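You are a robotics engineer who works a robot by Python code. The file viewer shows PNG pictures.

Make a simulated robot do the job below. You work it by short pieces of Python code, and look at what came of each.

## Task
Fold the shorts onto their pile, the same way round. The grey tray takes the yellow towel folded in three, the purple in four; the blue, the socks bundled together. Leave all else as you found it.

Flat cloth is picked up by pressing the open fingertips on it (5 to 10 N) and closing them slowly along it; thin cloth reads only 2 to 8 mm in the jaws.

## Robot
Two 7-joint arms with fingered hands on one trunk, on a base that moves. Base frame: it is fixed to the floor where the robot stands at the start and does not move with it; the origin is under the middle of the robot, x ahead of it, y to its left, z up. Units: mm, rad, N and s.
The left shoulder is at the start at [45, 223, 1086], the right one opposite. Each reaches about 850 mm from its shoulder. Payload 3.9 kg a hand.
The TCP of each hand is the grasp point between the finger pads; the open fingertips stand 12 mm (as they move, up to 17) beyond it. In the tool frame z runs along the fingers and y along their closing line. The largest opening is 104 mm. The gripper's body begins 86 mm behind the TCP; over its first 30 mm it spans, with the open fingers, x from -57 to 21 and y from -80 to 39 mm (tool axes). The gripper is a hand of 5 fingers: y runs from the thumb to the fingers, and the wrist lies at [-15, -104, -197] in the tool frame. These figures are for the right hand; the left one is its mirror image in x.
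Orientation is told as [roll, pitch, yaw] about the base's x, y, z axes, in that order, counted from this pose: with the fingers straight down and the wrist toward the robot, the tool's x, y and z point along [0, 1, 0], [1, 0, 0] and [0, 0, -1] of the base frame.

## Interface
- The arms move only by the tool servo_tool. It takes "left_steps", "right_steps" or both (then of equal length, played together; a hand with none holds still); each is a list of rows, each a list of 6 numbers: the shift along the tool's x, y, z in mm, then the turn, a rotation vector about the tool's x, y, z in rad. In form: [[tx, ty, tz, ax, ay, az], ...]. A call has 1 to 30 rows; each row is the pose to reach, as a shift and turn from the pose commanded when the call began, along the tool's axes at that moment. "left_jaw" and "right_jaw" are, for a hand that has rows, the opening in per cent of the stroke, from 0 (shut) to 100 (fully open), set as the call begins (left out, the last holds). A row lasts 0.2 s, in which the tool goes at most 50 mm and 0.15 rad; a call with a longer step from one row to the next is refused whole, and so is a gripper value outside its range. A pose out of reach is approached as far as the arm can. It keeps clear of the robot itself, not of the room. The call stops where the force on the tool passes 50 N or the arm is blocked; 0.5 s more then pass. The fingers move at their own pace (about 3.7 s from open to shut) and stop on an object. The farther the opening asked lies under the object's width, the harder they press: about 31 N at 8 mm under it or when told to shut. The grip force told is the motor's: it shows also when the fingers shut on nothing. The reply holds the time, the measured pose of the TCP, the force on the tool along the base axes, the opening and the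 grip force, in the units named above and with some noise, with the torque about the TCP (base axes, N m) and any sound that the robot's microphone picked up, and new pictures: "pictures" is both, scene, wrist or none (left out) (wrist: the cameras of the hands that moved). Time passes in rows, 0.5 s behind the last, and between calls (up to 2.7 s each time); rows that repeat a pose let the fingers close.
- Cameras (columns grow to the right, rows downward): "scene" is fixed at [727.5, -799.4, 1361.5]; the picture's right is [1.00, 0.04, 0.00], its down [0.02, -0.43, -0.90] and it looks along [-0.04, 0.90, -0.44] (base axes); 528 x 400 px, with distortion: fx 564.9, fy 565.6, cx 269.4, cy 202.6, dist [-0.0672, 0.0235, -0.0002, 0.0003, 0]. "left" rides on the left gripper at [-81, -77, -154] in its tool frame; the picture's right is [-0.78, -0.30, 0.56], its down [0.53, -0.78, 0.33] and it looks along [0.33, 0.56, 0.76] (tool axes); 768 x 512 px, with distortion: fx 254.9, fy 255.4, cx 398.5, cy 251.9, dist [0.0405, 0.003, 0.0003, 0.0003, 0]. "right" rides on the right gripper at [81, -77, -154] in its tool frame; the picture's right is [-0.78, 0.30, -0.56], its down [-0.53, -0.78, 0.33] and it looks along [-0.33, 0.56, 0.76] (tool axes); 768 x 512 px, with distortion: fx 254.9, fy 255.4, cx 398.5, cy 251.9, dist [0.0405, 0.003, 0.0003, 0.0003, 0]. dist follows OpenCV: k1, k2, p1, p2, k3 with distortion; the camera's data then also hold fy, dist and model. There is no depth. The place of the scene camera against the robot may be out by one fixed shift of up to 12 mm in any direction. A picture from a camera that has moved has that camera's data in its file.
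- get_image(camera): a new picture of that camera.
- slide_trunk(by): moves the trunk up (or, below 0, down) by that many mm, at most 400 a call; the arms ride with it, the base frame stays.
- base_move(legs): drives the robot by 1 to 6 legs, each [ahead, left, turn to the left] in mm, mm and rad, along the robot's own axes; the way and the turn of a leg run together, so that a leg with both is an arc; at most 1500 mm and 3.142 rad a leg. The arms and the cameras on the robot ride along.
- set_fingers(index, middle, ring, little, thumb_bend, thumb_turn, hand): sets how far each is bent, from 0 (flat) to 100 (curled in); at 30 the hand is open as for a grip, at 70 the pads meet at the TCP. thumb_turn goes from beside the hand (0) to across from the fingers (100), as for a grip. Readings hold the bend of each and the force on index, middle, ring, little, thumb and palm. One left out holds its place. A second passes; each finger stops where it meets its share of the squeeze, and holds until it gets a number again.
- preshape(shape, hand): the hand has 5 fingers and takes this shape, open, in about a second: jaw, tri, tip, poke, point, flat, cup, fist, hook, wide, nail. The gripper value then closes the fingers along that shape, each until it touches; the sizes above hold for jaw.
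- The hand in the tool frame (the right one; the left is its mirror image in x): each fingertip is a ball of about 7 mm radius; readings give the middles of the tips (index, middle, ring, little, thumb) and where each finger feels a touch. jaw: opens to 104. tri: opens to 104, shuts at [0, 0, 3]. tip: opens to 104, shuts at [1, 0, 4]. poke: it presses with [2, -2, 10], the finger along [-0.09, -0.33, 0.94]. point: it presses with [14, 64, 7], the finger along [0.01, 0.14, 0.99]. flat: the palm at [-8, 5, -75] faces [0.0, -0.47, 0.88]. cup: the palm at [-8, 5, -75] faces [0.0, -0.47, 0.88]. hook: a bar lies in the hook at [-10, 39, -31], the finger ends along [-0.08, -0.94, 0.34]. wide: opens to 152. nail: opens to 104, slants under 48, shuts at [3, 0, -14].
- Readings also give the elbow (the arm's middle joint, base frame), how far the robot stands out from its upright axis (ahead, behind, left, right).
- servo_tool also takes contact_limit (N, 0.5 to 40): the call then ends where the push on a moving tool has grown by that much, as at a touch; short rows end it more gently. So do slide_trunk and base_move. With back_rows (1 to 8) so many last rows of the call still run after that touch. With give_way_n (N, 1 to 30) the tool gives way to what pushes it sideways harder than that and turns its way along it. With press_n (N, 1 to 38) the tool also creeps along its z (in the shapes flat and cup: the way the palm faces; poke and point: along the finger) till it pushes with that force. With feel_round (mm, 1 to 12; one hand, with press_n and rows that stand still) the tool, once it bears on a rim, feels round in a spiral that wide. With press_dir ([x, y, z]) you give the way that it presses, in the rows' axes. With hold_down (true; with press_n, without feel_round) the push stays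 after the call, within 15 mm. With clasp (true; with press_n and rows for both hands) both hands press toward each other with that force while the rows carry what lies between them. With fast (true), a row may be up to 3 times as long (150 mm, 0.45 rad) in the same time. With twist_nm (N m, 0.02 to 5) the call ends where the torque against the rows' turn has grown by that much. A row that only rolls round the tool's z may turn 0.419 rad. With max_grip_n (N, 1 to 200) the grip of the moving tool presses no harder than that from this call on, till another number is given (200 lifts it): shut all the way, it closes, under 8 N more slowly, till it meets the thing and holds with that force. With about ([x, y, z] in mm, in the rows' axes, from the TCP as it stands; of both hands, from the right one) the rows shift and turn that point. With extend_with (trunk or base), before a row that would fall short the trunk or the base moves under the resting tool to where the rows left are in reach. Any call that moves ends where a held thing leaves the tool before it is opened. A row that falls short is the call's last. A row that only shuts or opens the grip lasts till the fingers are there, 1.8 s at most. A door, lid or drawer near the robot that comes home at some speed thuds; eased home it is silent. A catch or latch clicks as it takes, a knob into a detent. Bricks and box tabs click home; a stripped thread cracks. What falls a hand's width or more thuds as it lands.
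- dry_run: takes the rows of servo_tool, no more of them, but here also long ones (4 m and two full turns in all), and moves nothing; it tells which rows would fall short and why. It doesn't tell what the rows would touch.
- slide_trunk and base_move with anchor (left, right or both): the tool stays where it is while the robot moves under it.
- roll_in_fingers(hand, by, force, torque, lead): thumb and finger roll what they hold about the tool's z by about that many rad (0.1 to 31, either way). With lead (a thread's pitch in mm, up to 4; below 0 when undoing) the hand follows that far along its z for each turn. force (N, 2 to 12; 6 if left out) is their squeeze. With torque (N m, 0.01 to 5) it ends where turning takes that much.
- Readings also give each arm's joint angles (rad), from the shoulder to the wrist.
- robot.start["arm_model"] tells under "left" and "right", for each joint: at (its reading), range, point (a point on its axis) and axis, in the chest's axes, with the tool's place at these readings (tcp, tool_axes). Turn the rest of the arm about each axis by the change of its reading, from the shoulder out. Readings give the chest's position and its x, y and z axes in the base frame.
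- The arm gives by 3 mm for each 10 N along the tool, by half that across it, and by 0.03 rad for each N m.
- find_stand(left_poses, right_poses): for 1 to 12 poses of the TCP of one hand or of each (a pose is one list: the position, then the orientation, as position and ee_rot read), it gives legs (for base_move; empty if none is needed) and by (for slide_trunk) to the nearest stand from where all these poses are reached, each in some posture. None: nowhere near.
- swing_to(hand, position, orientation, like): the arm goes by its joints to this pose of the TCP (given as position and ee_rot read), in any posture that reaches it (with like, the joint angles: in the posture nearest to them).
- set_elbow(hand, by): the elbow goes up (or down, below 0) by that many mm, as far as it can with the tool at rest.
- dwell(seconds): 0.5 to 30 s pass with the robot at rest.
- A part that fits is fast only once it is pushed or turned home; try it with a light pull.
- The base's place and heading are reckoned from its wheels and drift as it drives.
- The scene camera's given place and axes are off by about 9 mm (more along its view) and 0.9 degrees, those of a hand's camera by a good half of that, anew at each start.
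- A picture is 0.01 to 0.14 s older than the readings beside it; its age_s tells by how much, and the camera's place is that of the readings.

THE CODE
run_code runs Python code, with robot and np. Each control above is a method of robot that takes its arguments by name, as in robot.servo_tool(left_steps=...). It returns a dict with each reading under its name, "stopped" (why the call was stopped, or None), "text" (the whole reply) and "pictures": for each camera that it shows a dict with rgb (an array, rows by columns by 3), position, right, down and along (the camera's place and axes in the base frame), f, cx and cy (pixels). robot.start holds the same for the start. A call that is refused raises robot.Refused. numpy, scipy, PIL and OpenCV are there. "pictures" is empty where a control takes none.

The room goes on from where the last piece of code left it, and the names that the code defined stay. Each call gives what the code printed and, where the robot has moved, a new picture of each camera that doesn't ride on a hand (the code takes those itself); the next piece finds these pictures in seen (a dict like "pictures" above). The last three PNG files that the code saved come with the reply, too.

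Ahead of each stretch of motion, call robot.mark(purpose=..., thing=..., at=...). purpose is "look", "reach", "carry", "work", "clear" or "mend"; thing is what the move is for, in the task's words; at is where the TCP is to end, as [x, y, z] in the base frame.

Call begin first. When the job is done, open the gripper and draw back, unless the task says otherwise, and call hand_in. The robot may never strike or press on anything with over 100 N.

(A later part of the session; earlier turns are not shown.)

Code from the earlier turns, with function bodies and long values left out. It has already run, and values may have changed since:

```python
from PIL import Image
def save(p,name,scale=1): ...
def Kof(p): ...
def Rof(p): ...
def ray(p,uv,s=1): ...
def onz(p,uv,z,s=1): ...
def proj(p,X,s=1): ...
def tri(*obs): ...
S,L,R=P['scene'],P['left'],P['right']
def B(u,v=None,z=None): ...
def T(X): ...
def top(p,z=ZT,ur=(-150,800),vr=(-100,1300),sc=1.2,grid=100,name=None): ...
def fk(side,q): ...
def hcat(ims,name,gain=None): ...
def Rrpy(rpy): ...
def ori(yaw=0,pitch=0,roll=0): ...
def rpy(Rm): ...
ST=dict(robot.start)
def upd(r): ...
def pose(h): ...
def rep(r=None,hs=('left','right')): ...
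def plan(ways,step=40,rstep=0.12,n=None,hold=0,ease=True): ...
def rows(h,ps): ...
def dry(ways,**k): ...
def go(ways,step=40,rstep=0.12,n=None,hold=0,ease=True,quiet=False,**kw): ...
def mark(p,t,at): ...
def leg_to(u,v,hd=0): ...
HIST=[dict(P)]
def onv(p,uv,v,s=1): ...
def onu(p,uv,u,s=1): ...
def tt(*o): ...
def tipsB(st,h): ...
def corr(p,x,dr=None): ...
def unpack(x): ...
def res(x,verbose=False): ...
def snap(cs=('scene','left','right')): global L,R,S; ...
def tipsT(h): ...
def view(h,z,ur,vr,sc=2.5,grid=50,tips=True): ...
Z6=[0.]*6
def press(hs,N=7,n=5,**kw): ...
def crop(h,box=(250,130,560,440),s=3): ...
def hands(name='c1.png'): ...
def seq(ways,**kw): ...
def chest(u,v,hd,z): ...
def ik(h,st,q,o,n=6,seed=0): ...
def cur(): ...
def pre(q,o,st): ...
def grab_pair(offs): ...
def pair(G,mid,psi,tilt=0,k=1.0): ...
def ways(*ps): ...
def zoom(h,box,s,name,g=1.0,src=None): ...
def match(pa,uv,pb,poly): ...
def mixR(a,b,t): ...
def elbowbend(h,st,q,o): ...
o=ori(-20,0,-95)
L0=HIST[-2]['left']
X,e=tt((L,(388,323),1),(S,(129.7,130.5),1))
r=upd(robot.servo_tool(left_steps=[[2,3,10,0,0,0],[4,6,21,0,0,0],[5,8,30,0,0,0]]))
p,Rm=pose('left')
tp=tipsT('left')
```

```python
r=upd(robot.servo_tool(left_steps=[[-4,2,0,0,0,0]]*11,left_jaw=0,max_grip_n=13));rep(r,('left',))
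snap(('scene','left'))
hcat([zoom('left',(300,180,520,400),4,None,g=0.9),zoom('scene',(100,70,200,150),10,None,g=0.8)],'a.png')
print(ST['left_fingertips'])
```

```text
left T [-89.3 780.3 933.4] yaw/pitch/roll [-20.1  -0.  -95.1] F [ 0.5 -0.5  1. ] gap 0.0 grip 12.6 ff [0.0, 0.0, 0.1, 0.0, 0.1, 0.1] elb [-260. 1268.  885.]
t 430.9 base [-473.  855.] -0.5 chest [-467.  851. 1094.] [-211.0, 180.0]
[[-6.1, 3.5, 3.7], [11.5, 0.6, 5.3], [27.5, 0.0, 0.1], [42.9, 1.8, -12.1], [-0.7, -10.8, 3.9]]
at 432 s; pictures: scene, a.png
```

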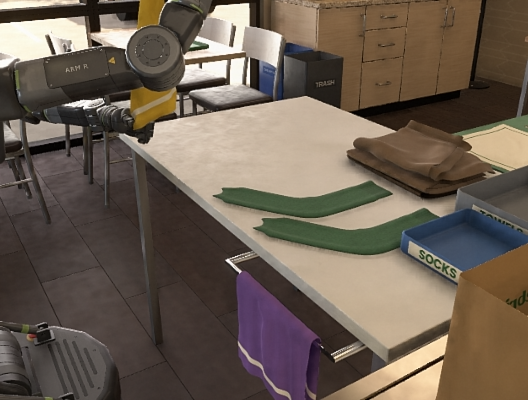

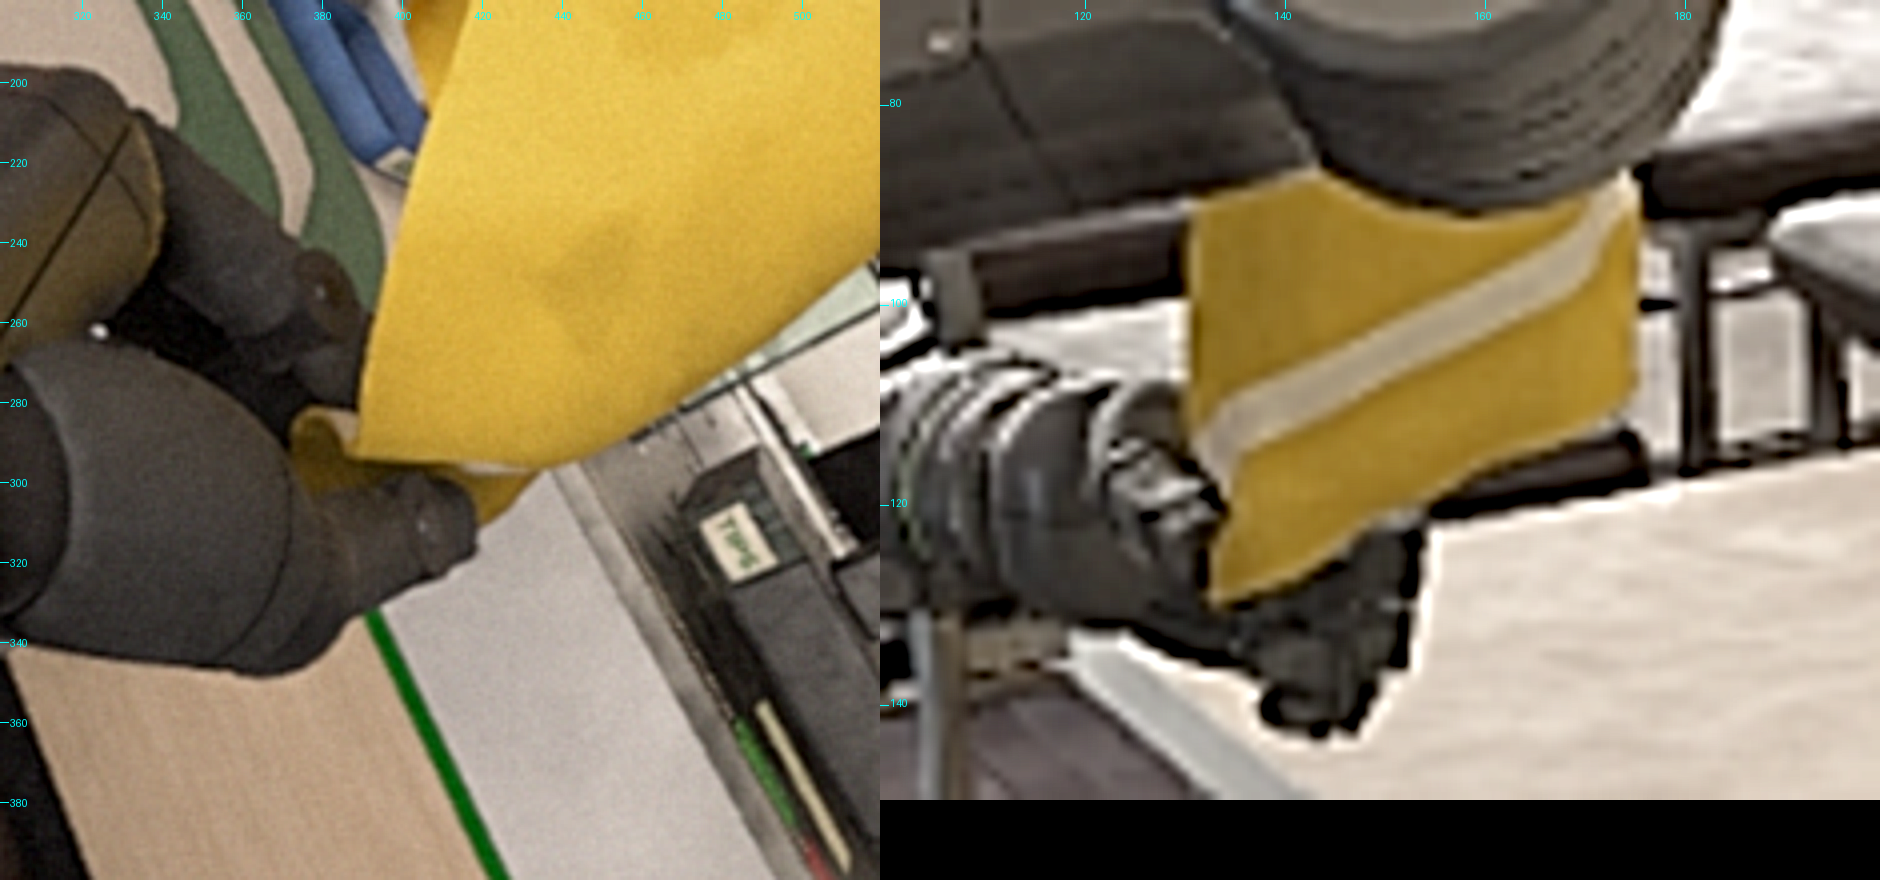

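```python
mark('mend','yellow towel',(60,900,1250))
W={'left':[((-50,900,1010),ori(-15,5,-75)),((20,990,1130),ori(-15,15,-40)),((60,900,1250),ori(-20,30,-10))],
   'right':[((0,730,1230),ori(80,35,0)),((30,690,1120),ori(50,25,10)),((50,700,1010),ori(25,15,30))]}
d=dry(W,step=30)
if 'every row' in d['text']:
    go(W,step=28,rstep=0.11)
    snap()
    hcat([Image.fromarray(L['rgb']),Image.fromarray(R['rgb'])],'b.png')
    zoom('scene',(80,0,300,220),5,'a.png',g=0.8)
```

```text
18 rows: every row is in reach
left T [  59.6  898.7 1250.6] yaw/pitch/roll [-20.1  30.2  -9.7] F [0.6 0.  0.3] gap 0.0 grip 13.3 ff [0.0, 0.0, 0.0, 0.1, 0.0, 0.1] elb [-220. 1266. 1257.]
right T [  50.1  699.6 1010.7] yaw/pitch/roll [25.3 15.2 29.8] F [-0.1 -0.  -0.3] gap 0.0 grip 13.0 ff [0.0, 0.0, 0.0, 0.1, 0.0, 0.0] elb [-252.  358. 1034.]
t 436.6 base [-473.  855.] -0.5 chest [-467.  850. 1095.] [-211.0, 180.0]
at 437 s; pictures: scene, b.png, a.png
```

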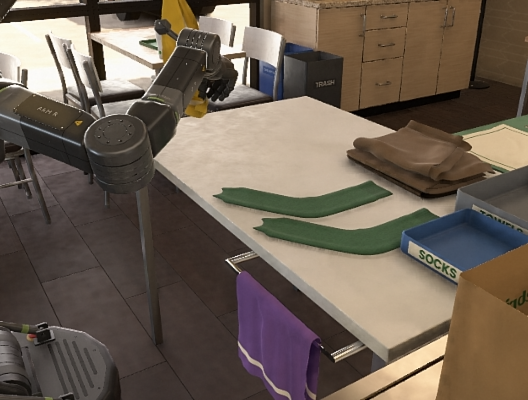

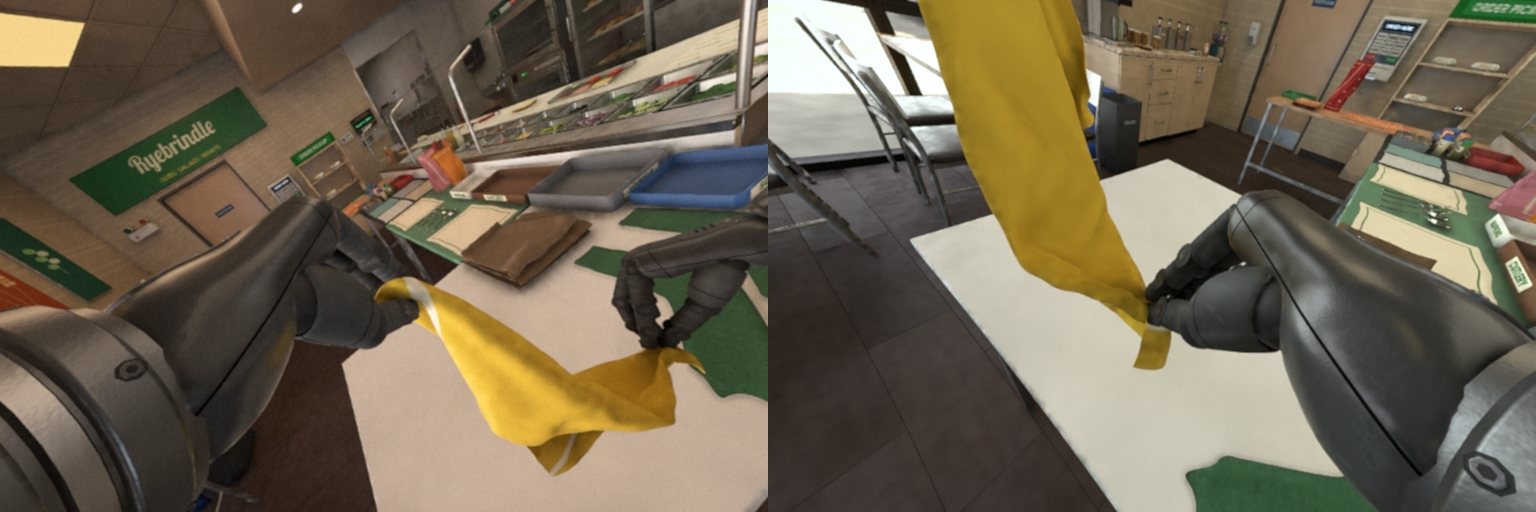

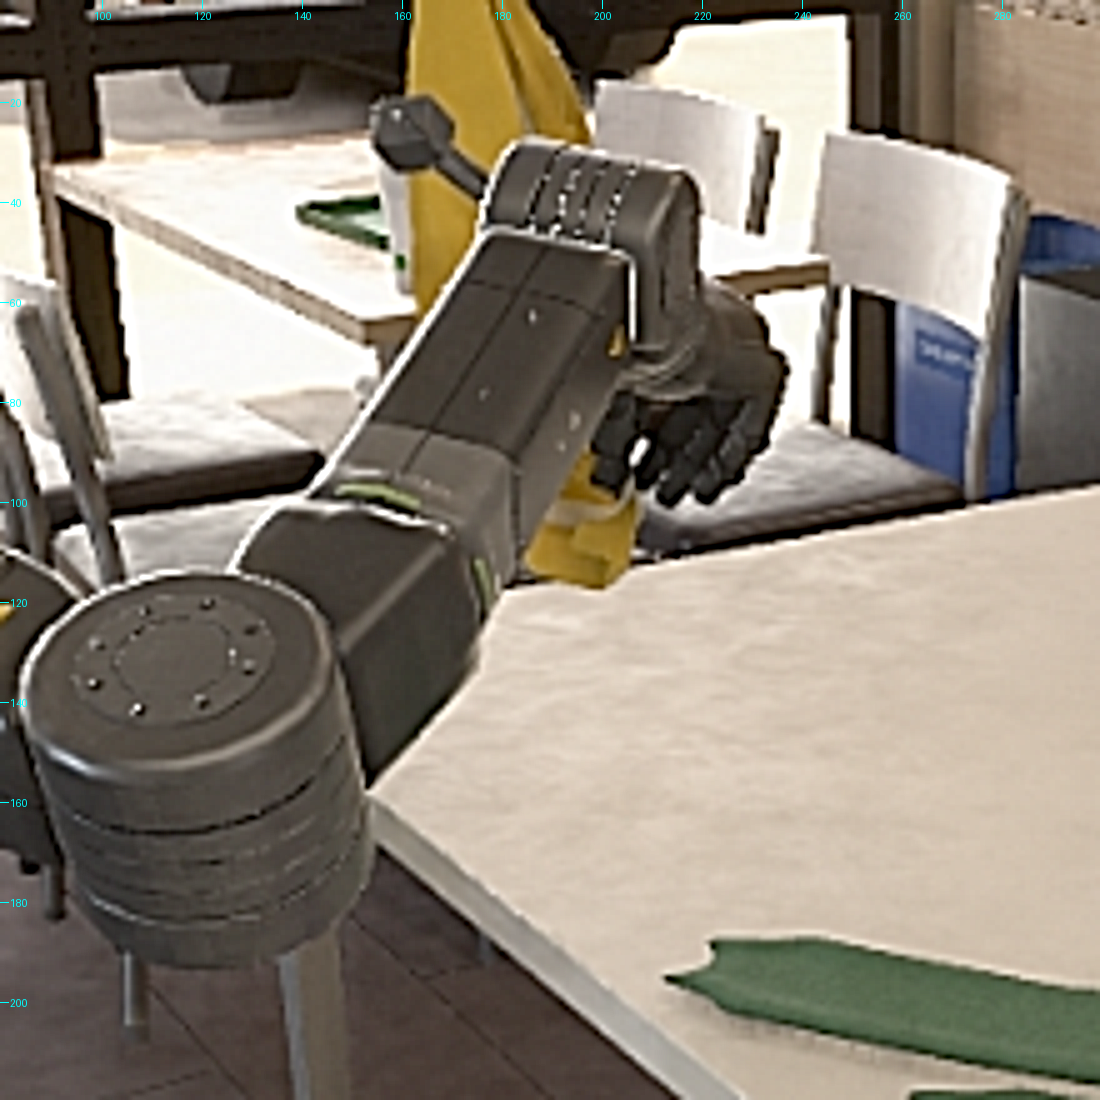

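```python
mark('mend','yellow towel',(20,700,960))
seq({'right':[((50,705,1005),None,4),((25,690,965),ori(5,5,70),8)],'left':[((60,900,1252),None,4),((50,900,1290),ori(-20,35,-5),8)]},right_jaw=60)
robot.dwell(seconds=2)
snap()
hcat([Image.fromarray(L['rgb']),Image.fromarray(R['rgb'])],'b.png')
zoom('scene',(80,0,300,220),5,'a.png',g=0.8)
```

```text
right T [ 24.8 690.1 964.4] yaw/pitch/roll [ 5.   4.6 70. ] F [-0.2  0.3 -0.6] gap 60.5 grip 0.1 ff [0.0, 0.0, 0.0, 0.1, 0.1, 0.0] elb [-326.  334.  990.]
left T [  49.2  900.2 1290.4] yaw/pitch/roll [-20.2  34.7  -4.9] F [ 1.  -0.2  0.3] gap 0.0 grip 12.7 ff [0.0, 0.0, 0.1, 0.0, 0.0, 0.0] elb [-232. 1259. 1278.]
t 441.3 base [-473.  855.] -0.5 chest [-468.  850. 1095.] [-211.0, 180.0]
at 444 s; pictures: scene, b.png, a.png
```

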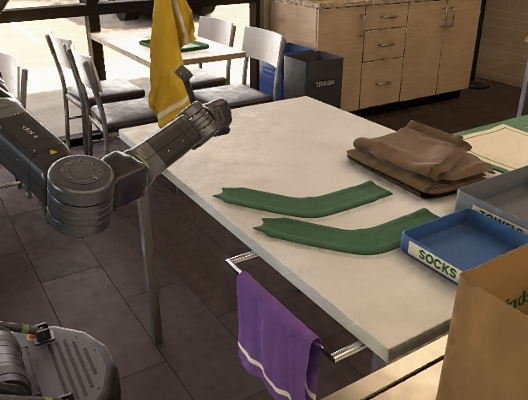

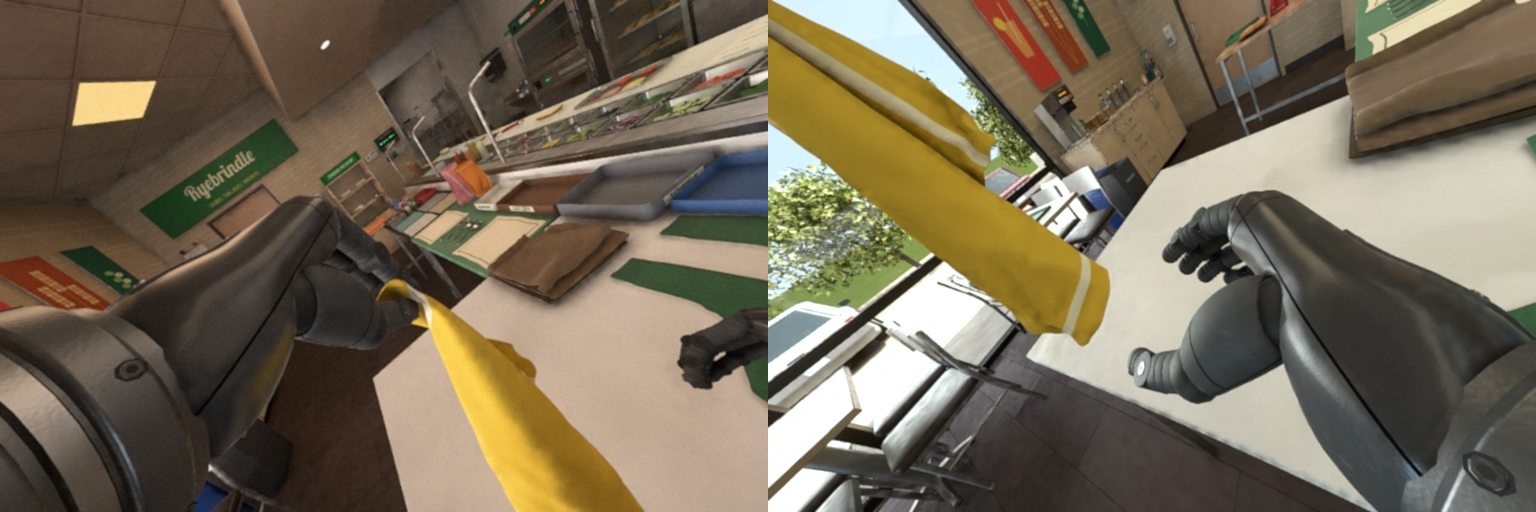

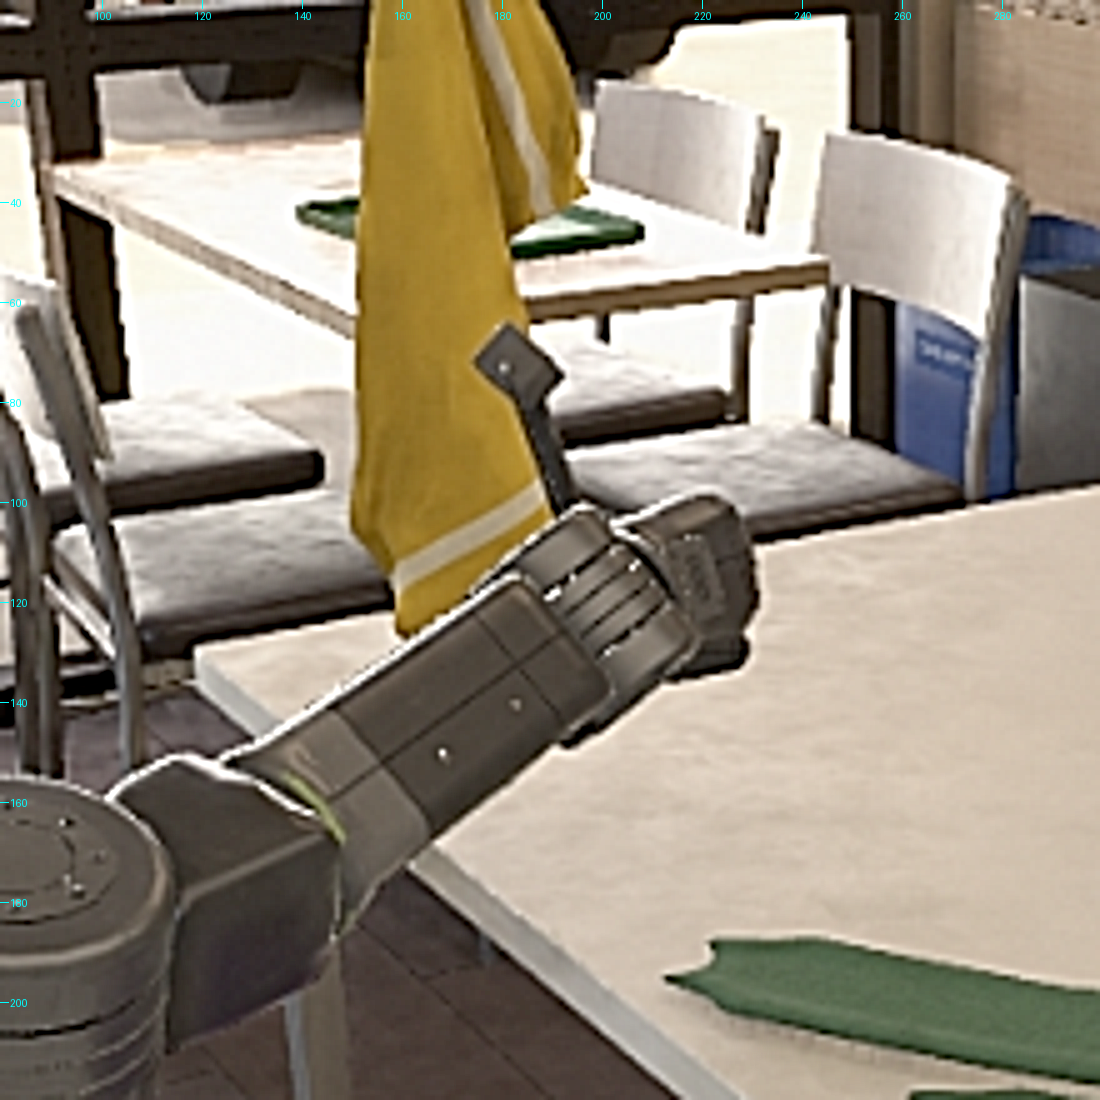

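```python
print(tt((R,(222,137),1),(S,(196.5,37),1),(L,(535,375),1)))
mark('mend','yellow towel',(10,730,1040))
W={'left':[((25,900,1275),ori(-60,35,-5)),((0,900,1260),ori(-95,35,-5))],'right':[((15,695,1000),ori(3,2,80)),((5,710,1035),ori(0,0,88))]}
d=dry(W,step=30)
if 'every row' in d['text']:
    go(W,step=28,rstep=0.10,hold=2)
    robot.dwell(seconds=2)
    snap()
    hcat([Image.fromarray(L['rgb']),Image.fromarray(R['rgb'])],'b.png')
    zoom('scene',(80,0,300,220),5,'a.png',g=0.8)
```

```text
(array([  95.1,  840.2, 1102.7]), [2.9, 12.3, 12.0])
13 rows: every row is in reach
left T [   0.2  900.7 1259.8] yaw/pitch/roll [-94.8  35.4  -4.9] F [ 0.1 -0.1  0.5] gap 0.0 grip 13.1 ff [0.1, 0.1, 0.0, 0.0, 0.0, 0.0] elb [-147. 1226. 1166.]
right T [   4.8  709.9 1035.4] yaw/pitch/roll [ 0.1  0.3 88.2] F [-0.   0.3 -0.6] gap 60.5 grip 0.1 ff [0.0, 0.1, 0.0, 0.0, 0.0, 0.1] elb [-339.  327.  995.]
t 448.5 base [-473.  855.] -0.5 chest [-467.  850. 1095.] [-211.0, 180.0]
at 451 s; pictures: scene, b.png, a.png
```

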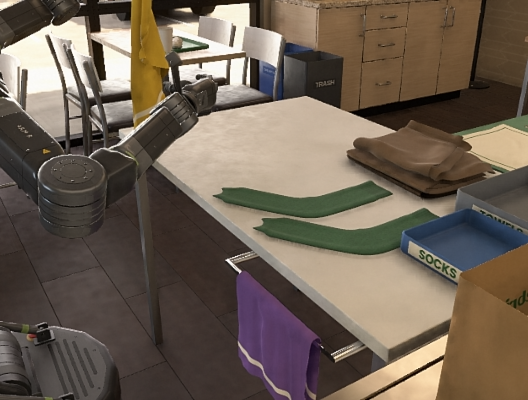

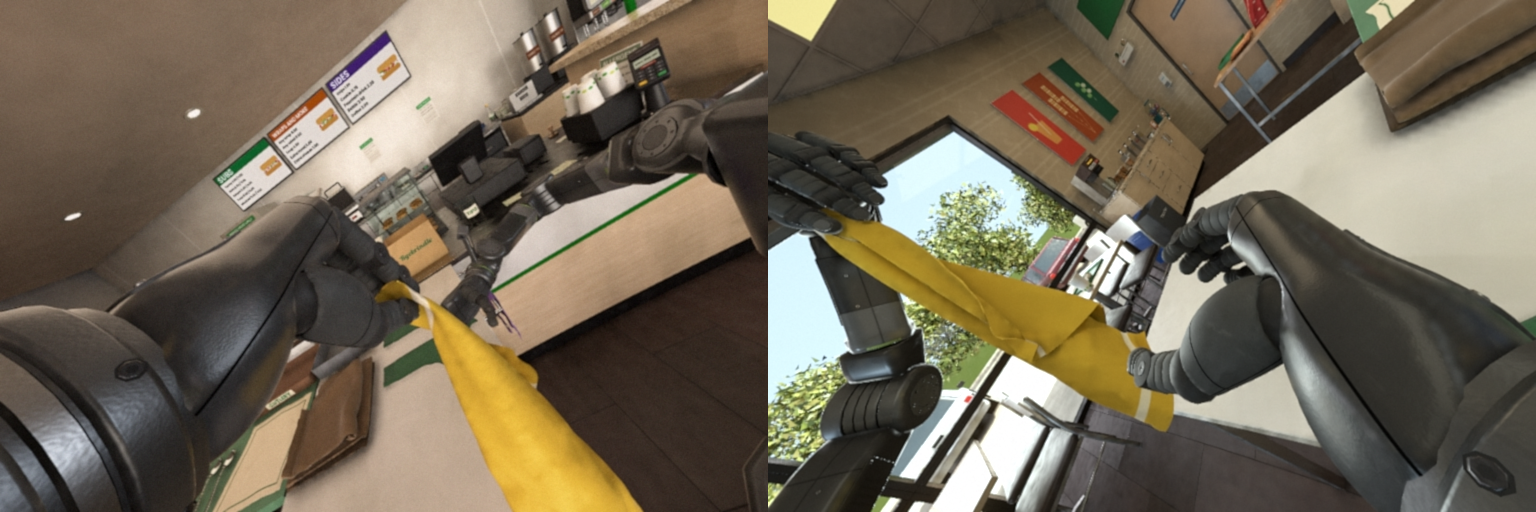

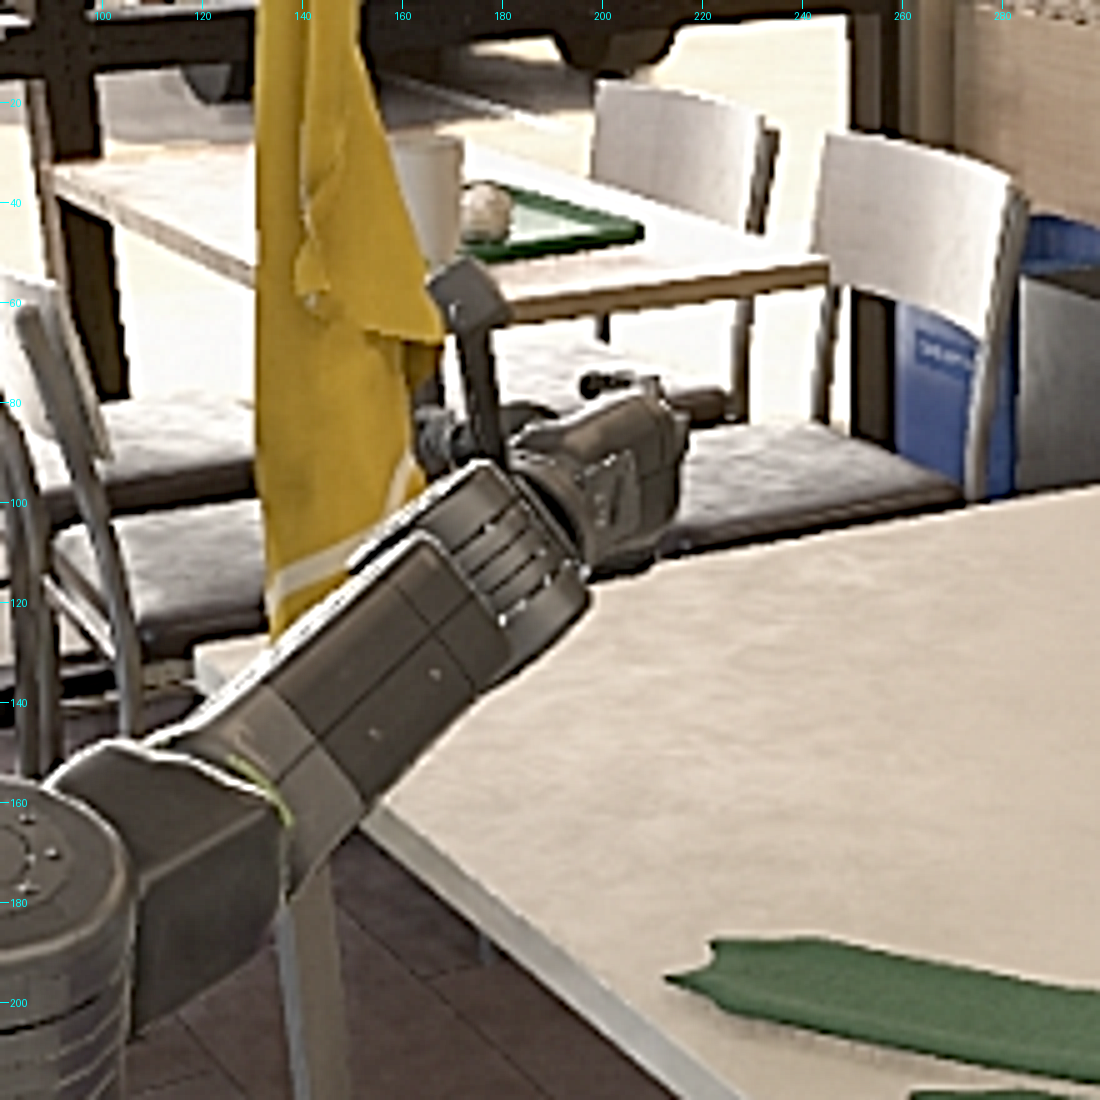

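```python
snap()
hcat([zoom('right',(170,250,350,400),5,None,g=0.9),zoom('left',(480,320,570,420),6,None,g=1.2),zoom('scene',(125,10,175,80),10,None,g=0.9)],'a.png')
```

```text
at 451 s; pictures: a.png
```

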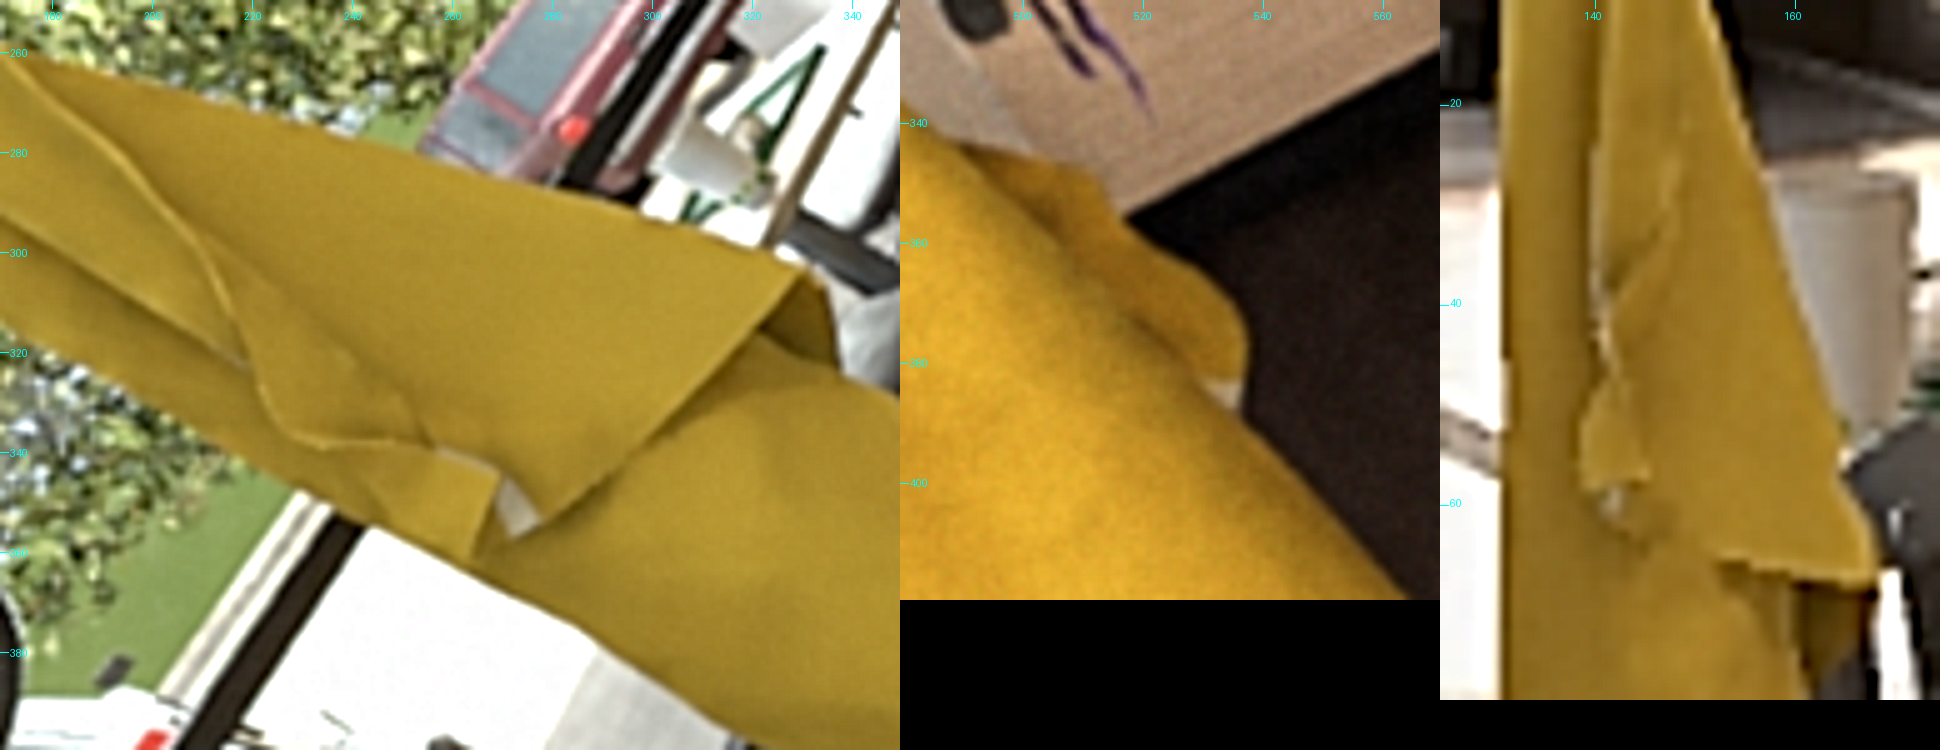

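```python
print('D',tt((R,(264,361),1),(S,(138.7,58.5),1)))
print('stripe',tt((R,(274,355),1),(S,(141.5,60.5),1)))
print('wing',tt((R,(331,303),1),(S,(168,67),1)))
hem=[(190,278),(208,296),(218,318),(226,336),(234,339),(252,338),(264,361)]
for uv in[(537,378),(530,365),(512,349)]: print(uv,match(L,uv,R,hem))
print('stripe L',tt((L,(535,386),1),(R,(274,355),1)),tt((L,(536,383),1),(R,(269,344),1)))
print('A',tt((R,(398,430),1),(S,(133,130),1)))
print(T(R['position']),T(L['position']))
```

```text
D (array([ -49.5,  827.6, 1072.1]), [1.7, 1.7])
stripe (array([ -42.7,  828.3, 1066.9]), [1.3, 1.3])
wing (array([   5.7,  785. , 1054.6]), [1.1, 1.1])
(537, 378) (array([ -45. ,  854.3, 1071. ]), [0.1, 0.1])
(530, 365) (array([ -46.5,  838.9, 1072.6]), [0.0, 0.0])
(512, 349) (array([ -39.7,  827.9, 1092.4]), [0.0, 0.0])
stripe L (array([ -39.5,  853.9, 1061.1]), [1.0, 1.0]) (array([ -37.5,  856.9, 1069.6]), [3.9, 3.9])
A (array([-59.8, 877.8, 883. ]), [4.1, 4.1])
[ -66.829  567.727 1112.194] [ -50.078 1060.271 1343.362]
at 451 s; pictures: none, as the robot has not moved
```

```python
R0=R
mark('mend','yellow towel',(-42,848,1078))
o=ori(-28,0,88)
W={'right':[((-50,760,1062),ori(-18,0,88)),((-64,803,1078),o)]}
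d=dry(W,step=20)
if 'every row' in d['text']:
    go(W,step=22,right_jaw=42)
    snap()
    hcat([zoom('right',(250,180,470,400),4,None,g=0.9),zoom('left',(440,280,590,430),6,None,g=1.0)],'a.png')
    zoom('scene',(110,10,200,100),10,'b.png',g=0.9)
```

```text
Traceback (most recent call last):
  File "code131", line 3, in <module>
    o=ori(-28,0,88)
  File "code9", line 8, in ori
    return Rrpy([np.radians(roll),-np.radians(pitch),TH+np.radians(yaw)])
  File "code9", line 5, in Rrpy
    def Rrpy(rpy): return Rot.from_euler('xyz',rpy).as_matrix()@R0
                          ~~~~~~~~~~~~~~~~~~~~~~~~~~~~~~~~~~~~~^~~
ValueError: matmul: Input operand 1 does not have enough dimensions (has 0, gufunc core with signature (n?,k),(k,m?)->(n?,m?) requires 1)
at 451 s; pictures: none, as the robot has not moved
```

```python
Rprev=R0;R0=np.array([[0,1,0],[1,0,0],[0,0,-1]],float).T
assert np.abs(ori(0.1,0.3,88.2)-pose('right')[1]).max()<0.02
mark('mend','yellow towel',(-42,848,1078))
o=ori(-28,0,88)
W={'right':[((-50,760,1062),ori(-18,0,88)),((-64,803,1078),o)]}
d=dry(W,step=20)
if 'every row' in d['text']:
    go(W,step=22,right_jaw=42)
    snap()
    hcat([zoom('right',(250,180,470,400),4,None,g=0.9),zoom('left',(440,280,590,430),6,None,g=1.0)],'a.png')
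    zoom('scene',(110,10,200,100),10,'b.png',g=0.9)
```

```text
9 rows: right hand would fall short: row 6, 7, 8, 9 (row 6: joint 4 at its end (1 is at the shoulder); short by 16.0 mm and 0.07 rad; the last pose is in reach with the trunk moved by 100.0 mm; with extend_with the robot looks for a place from which the rows are in reach)
at 451 s; pictures: scene
```

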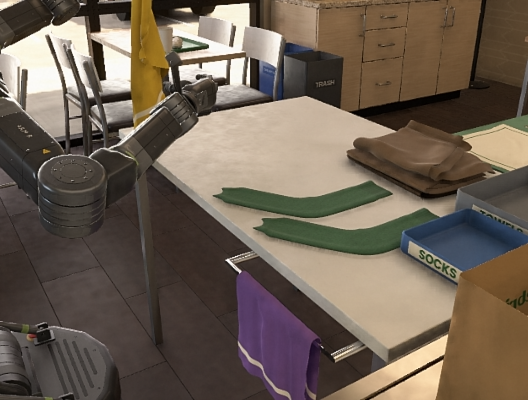

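```python
mark('mend','yellow towel',(18,848,1068))
o=ori(-26,0,88)
W={'right':[((0,755,1055),ori(-14,0,88)),((-4,803,1068),o)],'left':[((30,900,1255),None),((60,900,1250),None)]}
d=dry(W,step=20)
if 'every row' in d['text']:
    go(W,step=15,right_jaw=42,hold=2)
    robot.dwell(seconds=1)
    snap()
    hcat([zoom('right',(250,180,470,400),4,None,g=0.9),zoom('left',(440,280,590,430),6,None,g=1.0)],'a.png')
    zoom('scene',(130,10,220,100),10,'b.png',g=0.9)
```

```text
7 rows: every row is in reach
right T [  -3.2  803.5 1067. ] yaw/pitch/roll [-26.1  -0.2  87.7] F [ 0.   0.  -0.5] gap 43.6 grip 0.1 ff [0.1, 0.1, 0.1, 0.0, 0.0, 0.0] elb [-217.  457. 1272.]
left T [  60.   899.6 1250.2] yaw/pitch/roll [-94.8  35.3  -4.9] F [-0.   0.1  0.4] gap 0.0 grip 13.2 ff [0.0, 0.0, 0.0, 0.1, 0.0, 0.0] elb [-130. 1180. 1181.]
t 453.7 base [-473.  855.] -0.5 chest [-467.  850. 1095.] [-211.0, 180.0]
at 455 s; pictures: scene, a.png, b.png
```

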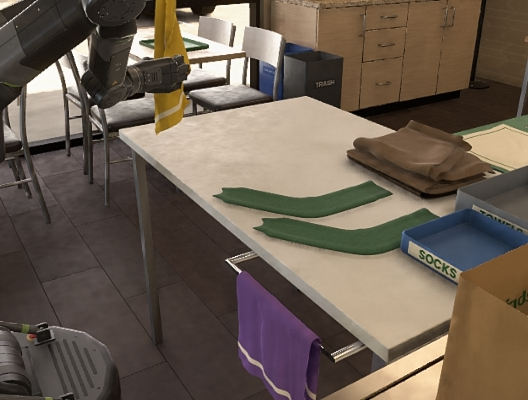

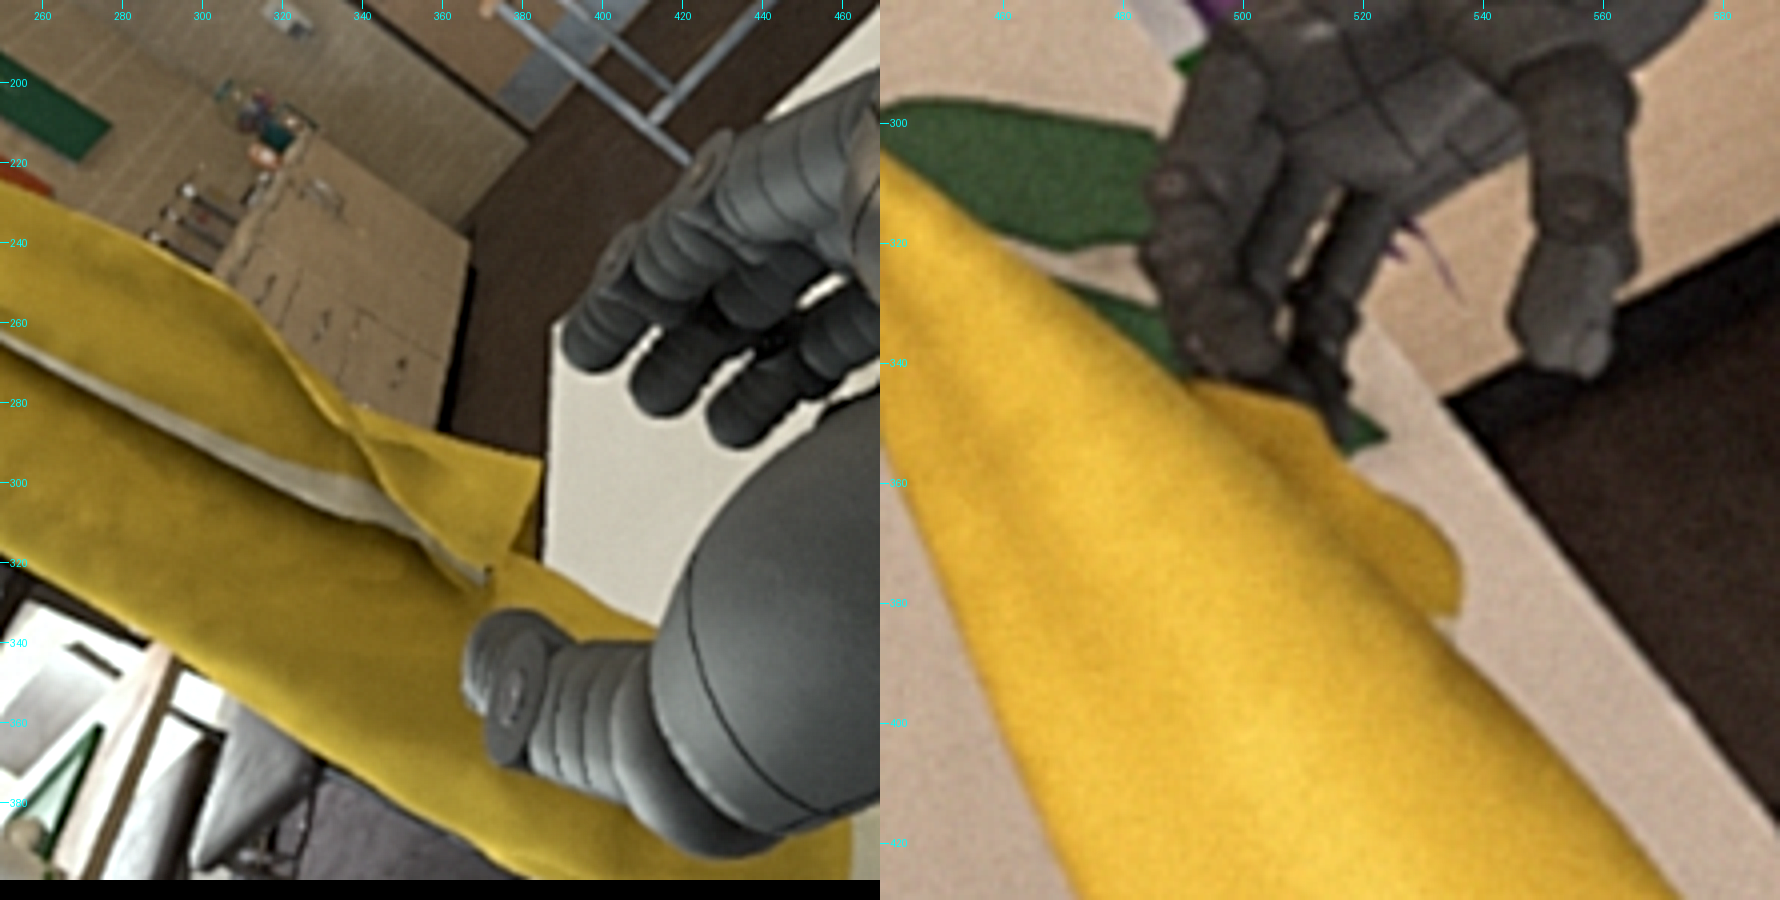

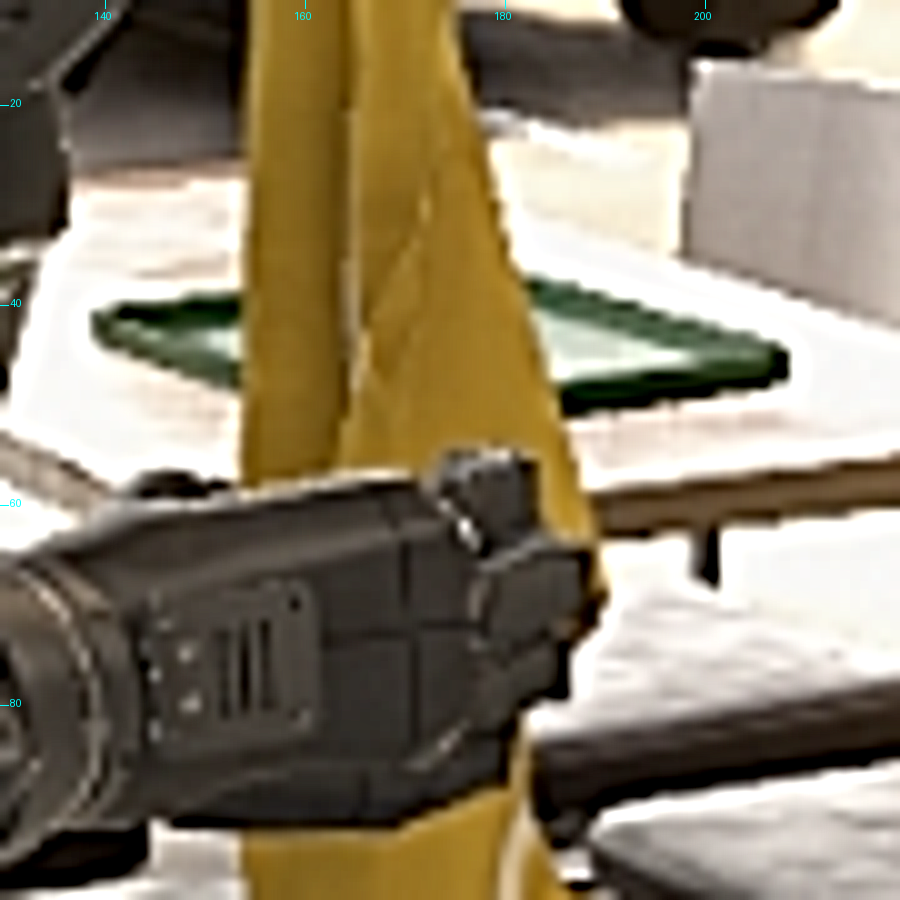

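```python
Rs=dict(Rprev);Rs['position']=np.array(Rprev['position'])+B(60,899.6,1250.2)-B(0.2,900.7,1259.8)
p,Rm=pose('right')
def tl(X): return (Rm.T@(B(X)-p)).round()
X,e=tt((R,(371,323),1),(Rs,(274,355),1),(L,(535,384),1));print('stripe',X,e,tl(X))
X,e=tt((R,(385,295),1),(Rs,(331,303),1));print('wing',X,e,tl(X))
hem=[(190,278),(208,296),(218,318),(226,336),(234,339),(252,338),(264,361)]
for uv in [(305,251),(322,270),(337,287),(348,305),(358,318),(369,329)]:
    X,e=match(R,uv,Rs,hem);print(uv,X,e,tl(X))
```

```text
stripe [  18.9  853.4 1051.8] [2.0, 0.6, 1.8] [-13.  -2.  55.]
wing [ 100.1  885.5 1016.4] [0.1, 0.1] [-46.  57. 121.]
(305, 251) [  40.2  844.7 1128.5] [0.0, 0.0] [64. 21. 54.]
(322, 270) [  27.5  841.7 1110.8] [0.1, 0.1] [46. 11. 46.]
(337, 287) [  17.   839.4 1096. ] [0.0, 0.0] [31.  2. 40.]
(348, 305) [  24.3  856.7 1075.2] [0.1, 0.1] [11.  1. 59.]
(358, 318) [  16.9  856.5 1063.7] [0.1, 0.1] [-1. -5. 57.]
(369, 329) [  10.9  854.5 1054.6] [2.0, 2.0] [-10. -10.  52.]
at 455 s; pictures: none, as the robot has not moved
```

```python
st=[[3,0,12,0,0,0],[7,1,30,0,0,0],[9,2,48,0,0,0],[9,3,60,0,0,0],[9,3,66,0,0,0]]
r=upd(robot.servo_tool(right_steps=st,right_jaw=32));rep(r,('right',))
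snap();a=zoom('right',(280,200,460,380),5,None,g=0.9);b=zoom('left',(450,290,600,440),6,None,g=1.0)
r=upd(robot.servo_tool(right_steps=[Z6]*8,right_jaw=0,max_grip_n=13));rep(r,('right',))
snap()
hcat([a,b],'a.png')
hcat([zoom('right',(280,200,460,380),5,None,g=0.9),zoom('left',(450,290,600,440),6,None,g=1.0)],'b.png')
print(ST['right_fingertips'])
```

```text
right T [  -2.9  804.6 1067.1] yaw/pitch/roll [-26.1  -0.2  87.7] F [-0.   0.1 -0.7] gap 34.9 grip 7.3 ff [0.0, 0.1, 0.0, 0.0, 0.0, 0.0] elb [-217.  457. 1272.]
t 456.1 base [-473.  855.] -0.5 chest [-467.  851. 1095.] [-211.0, 180.0]
right T [  -3.   804.6 1067.1] yaw/pitch/roll [-26.1  -0.2  87.7] F [ 0.1  0.1 -0.6] gap 0.0 grip 2.0 ff [0.0, 0.1, 0.1, 0.0, 0.1, 0.0] elb [-217.  457. 1272.]
t 458.9 base [-473.  855.] -0.5 chest [-467.  851. 1095.] [-211.0, 180.0]
[[5.4, 4.0, 5.4], [-10.2, 1.5, 4.7], [-27.8, 3.5, 0.5], [-43.5, 5.7, -12.6], [0.1, -6.5, 3.4]]
at 460 s; pictures: scene, a.png, b.png
```

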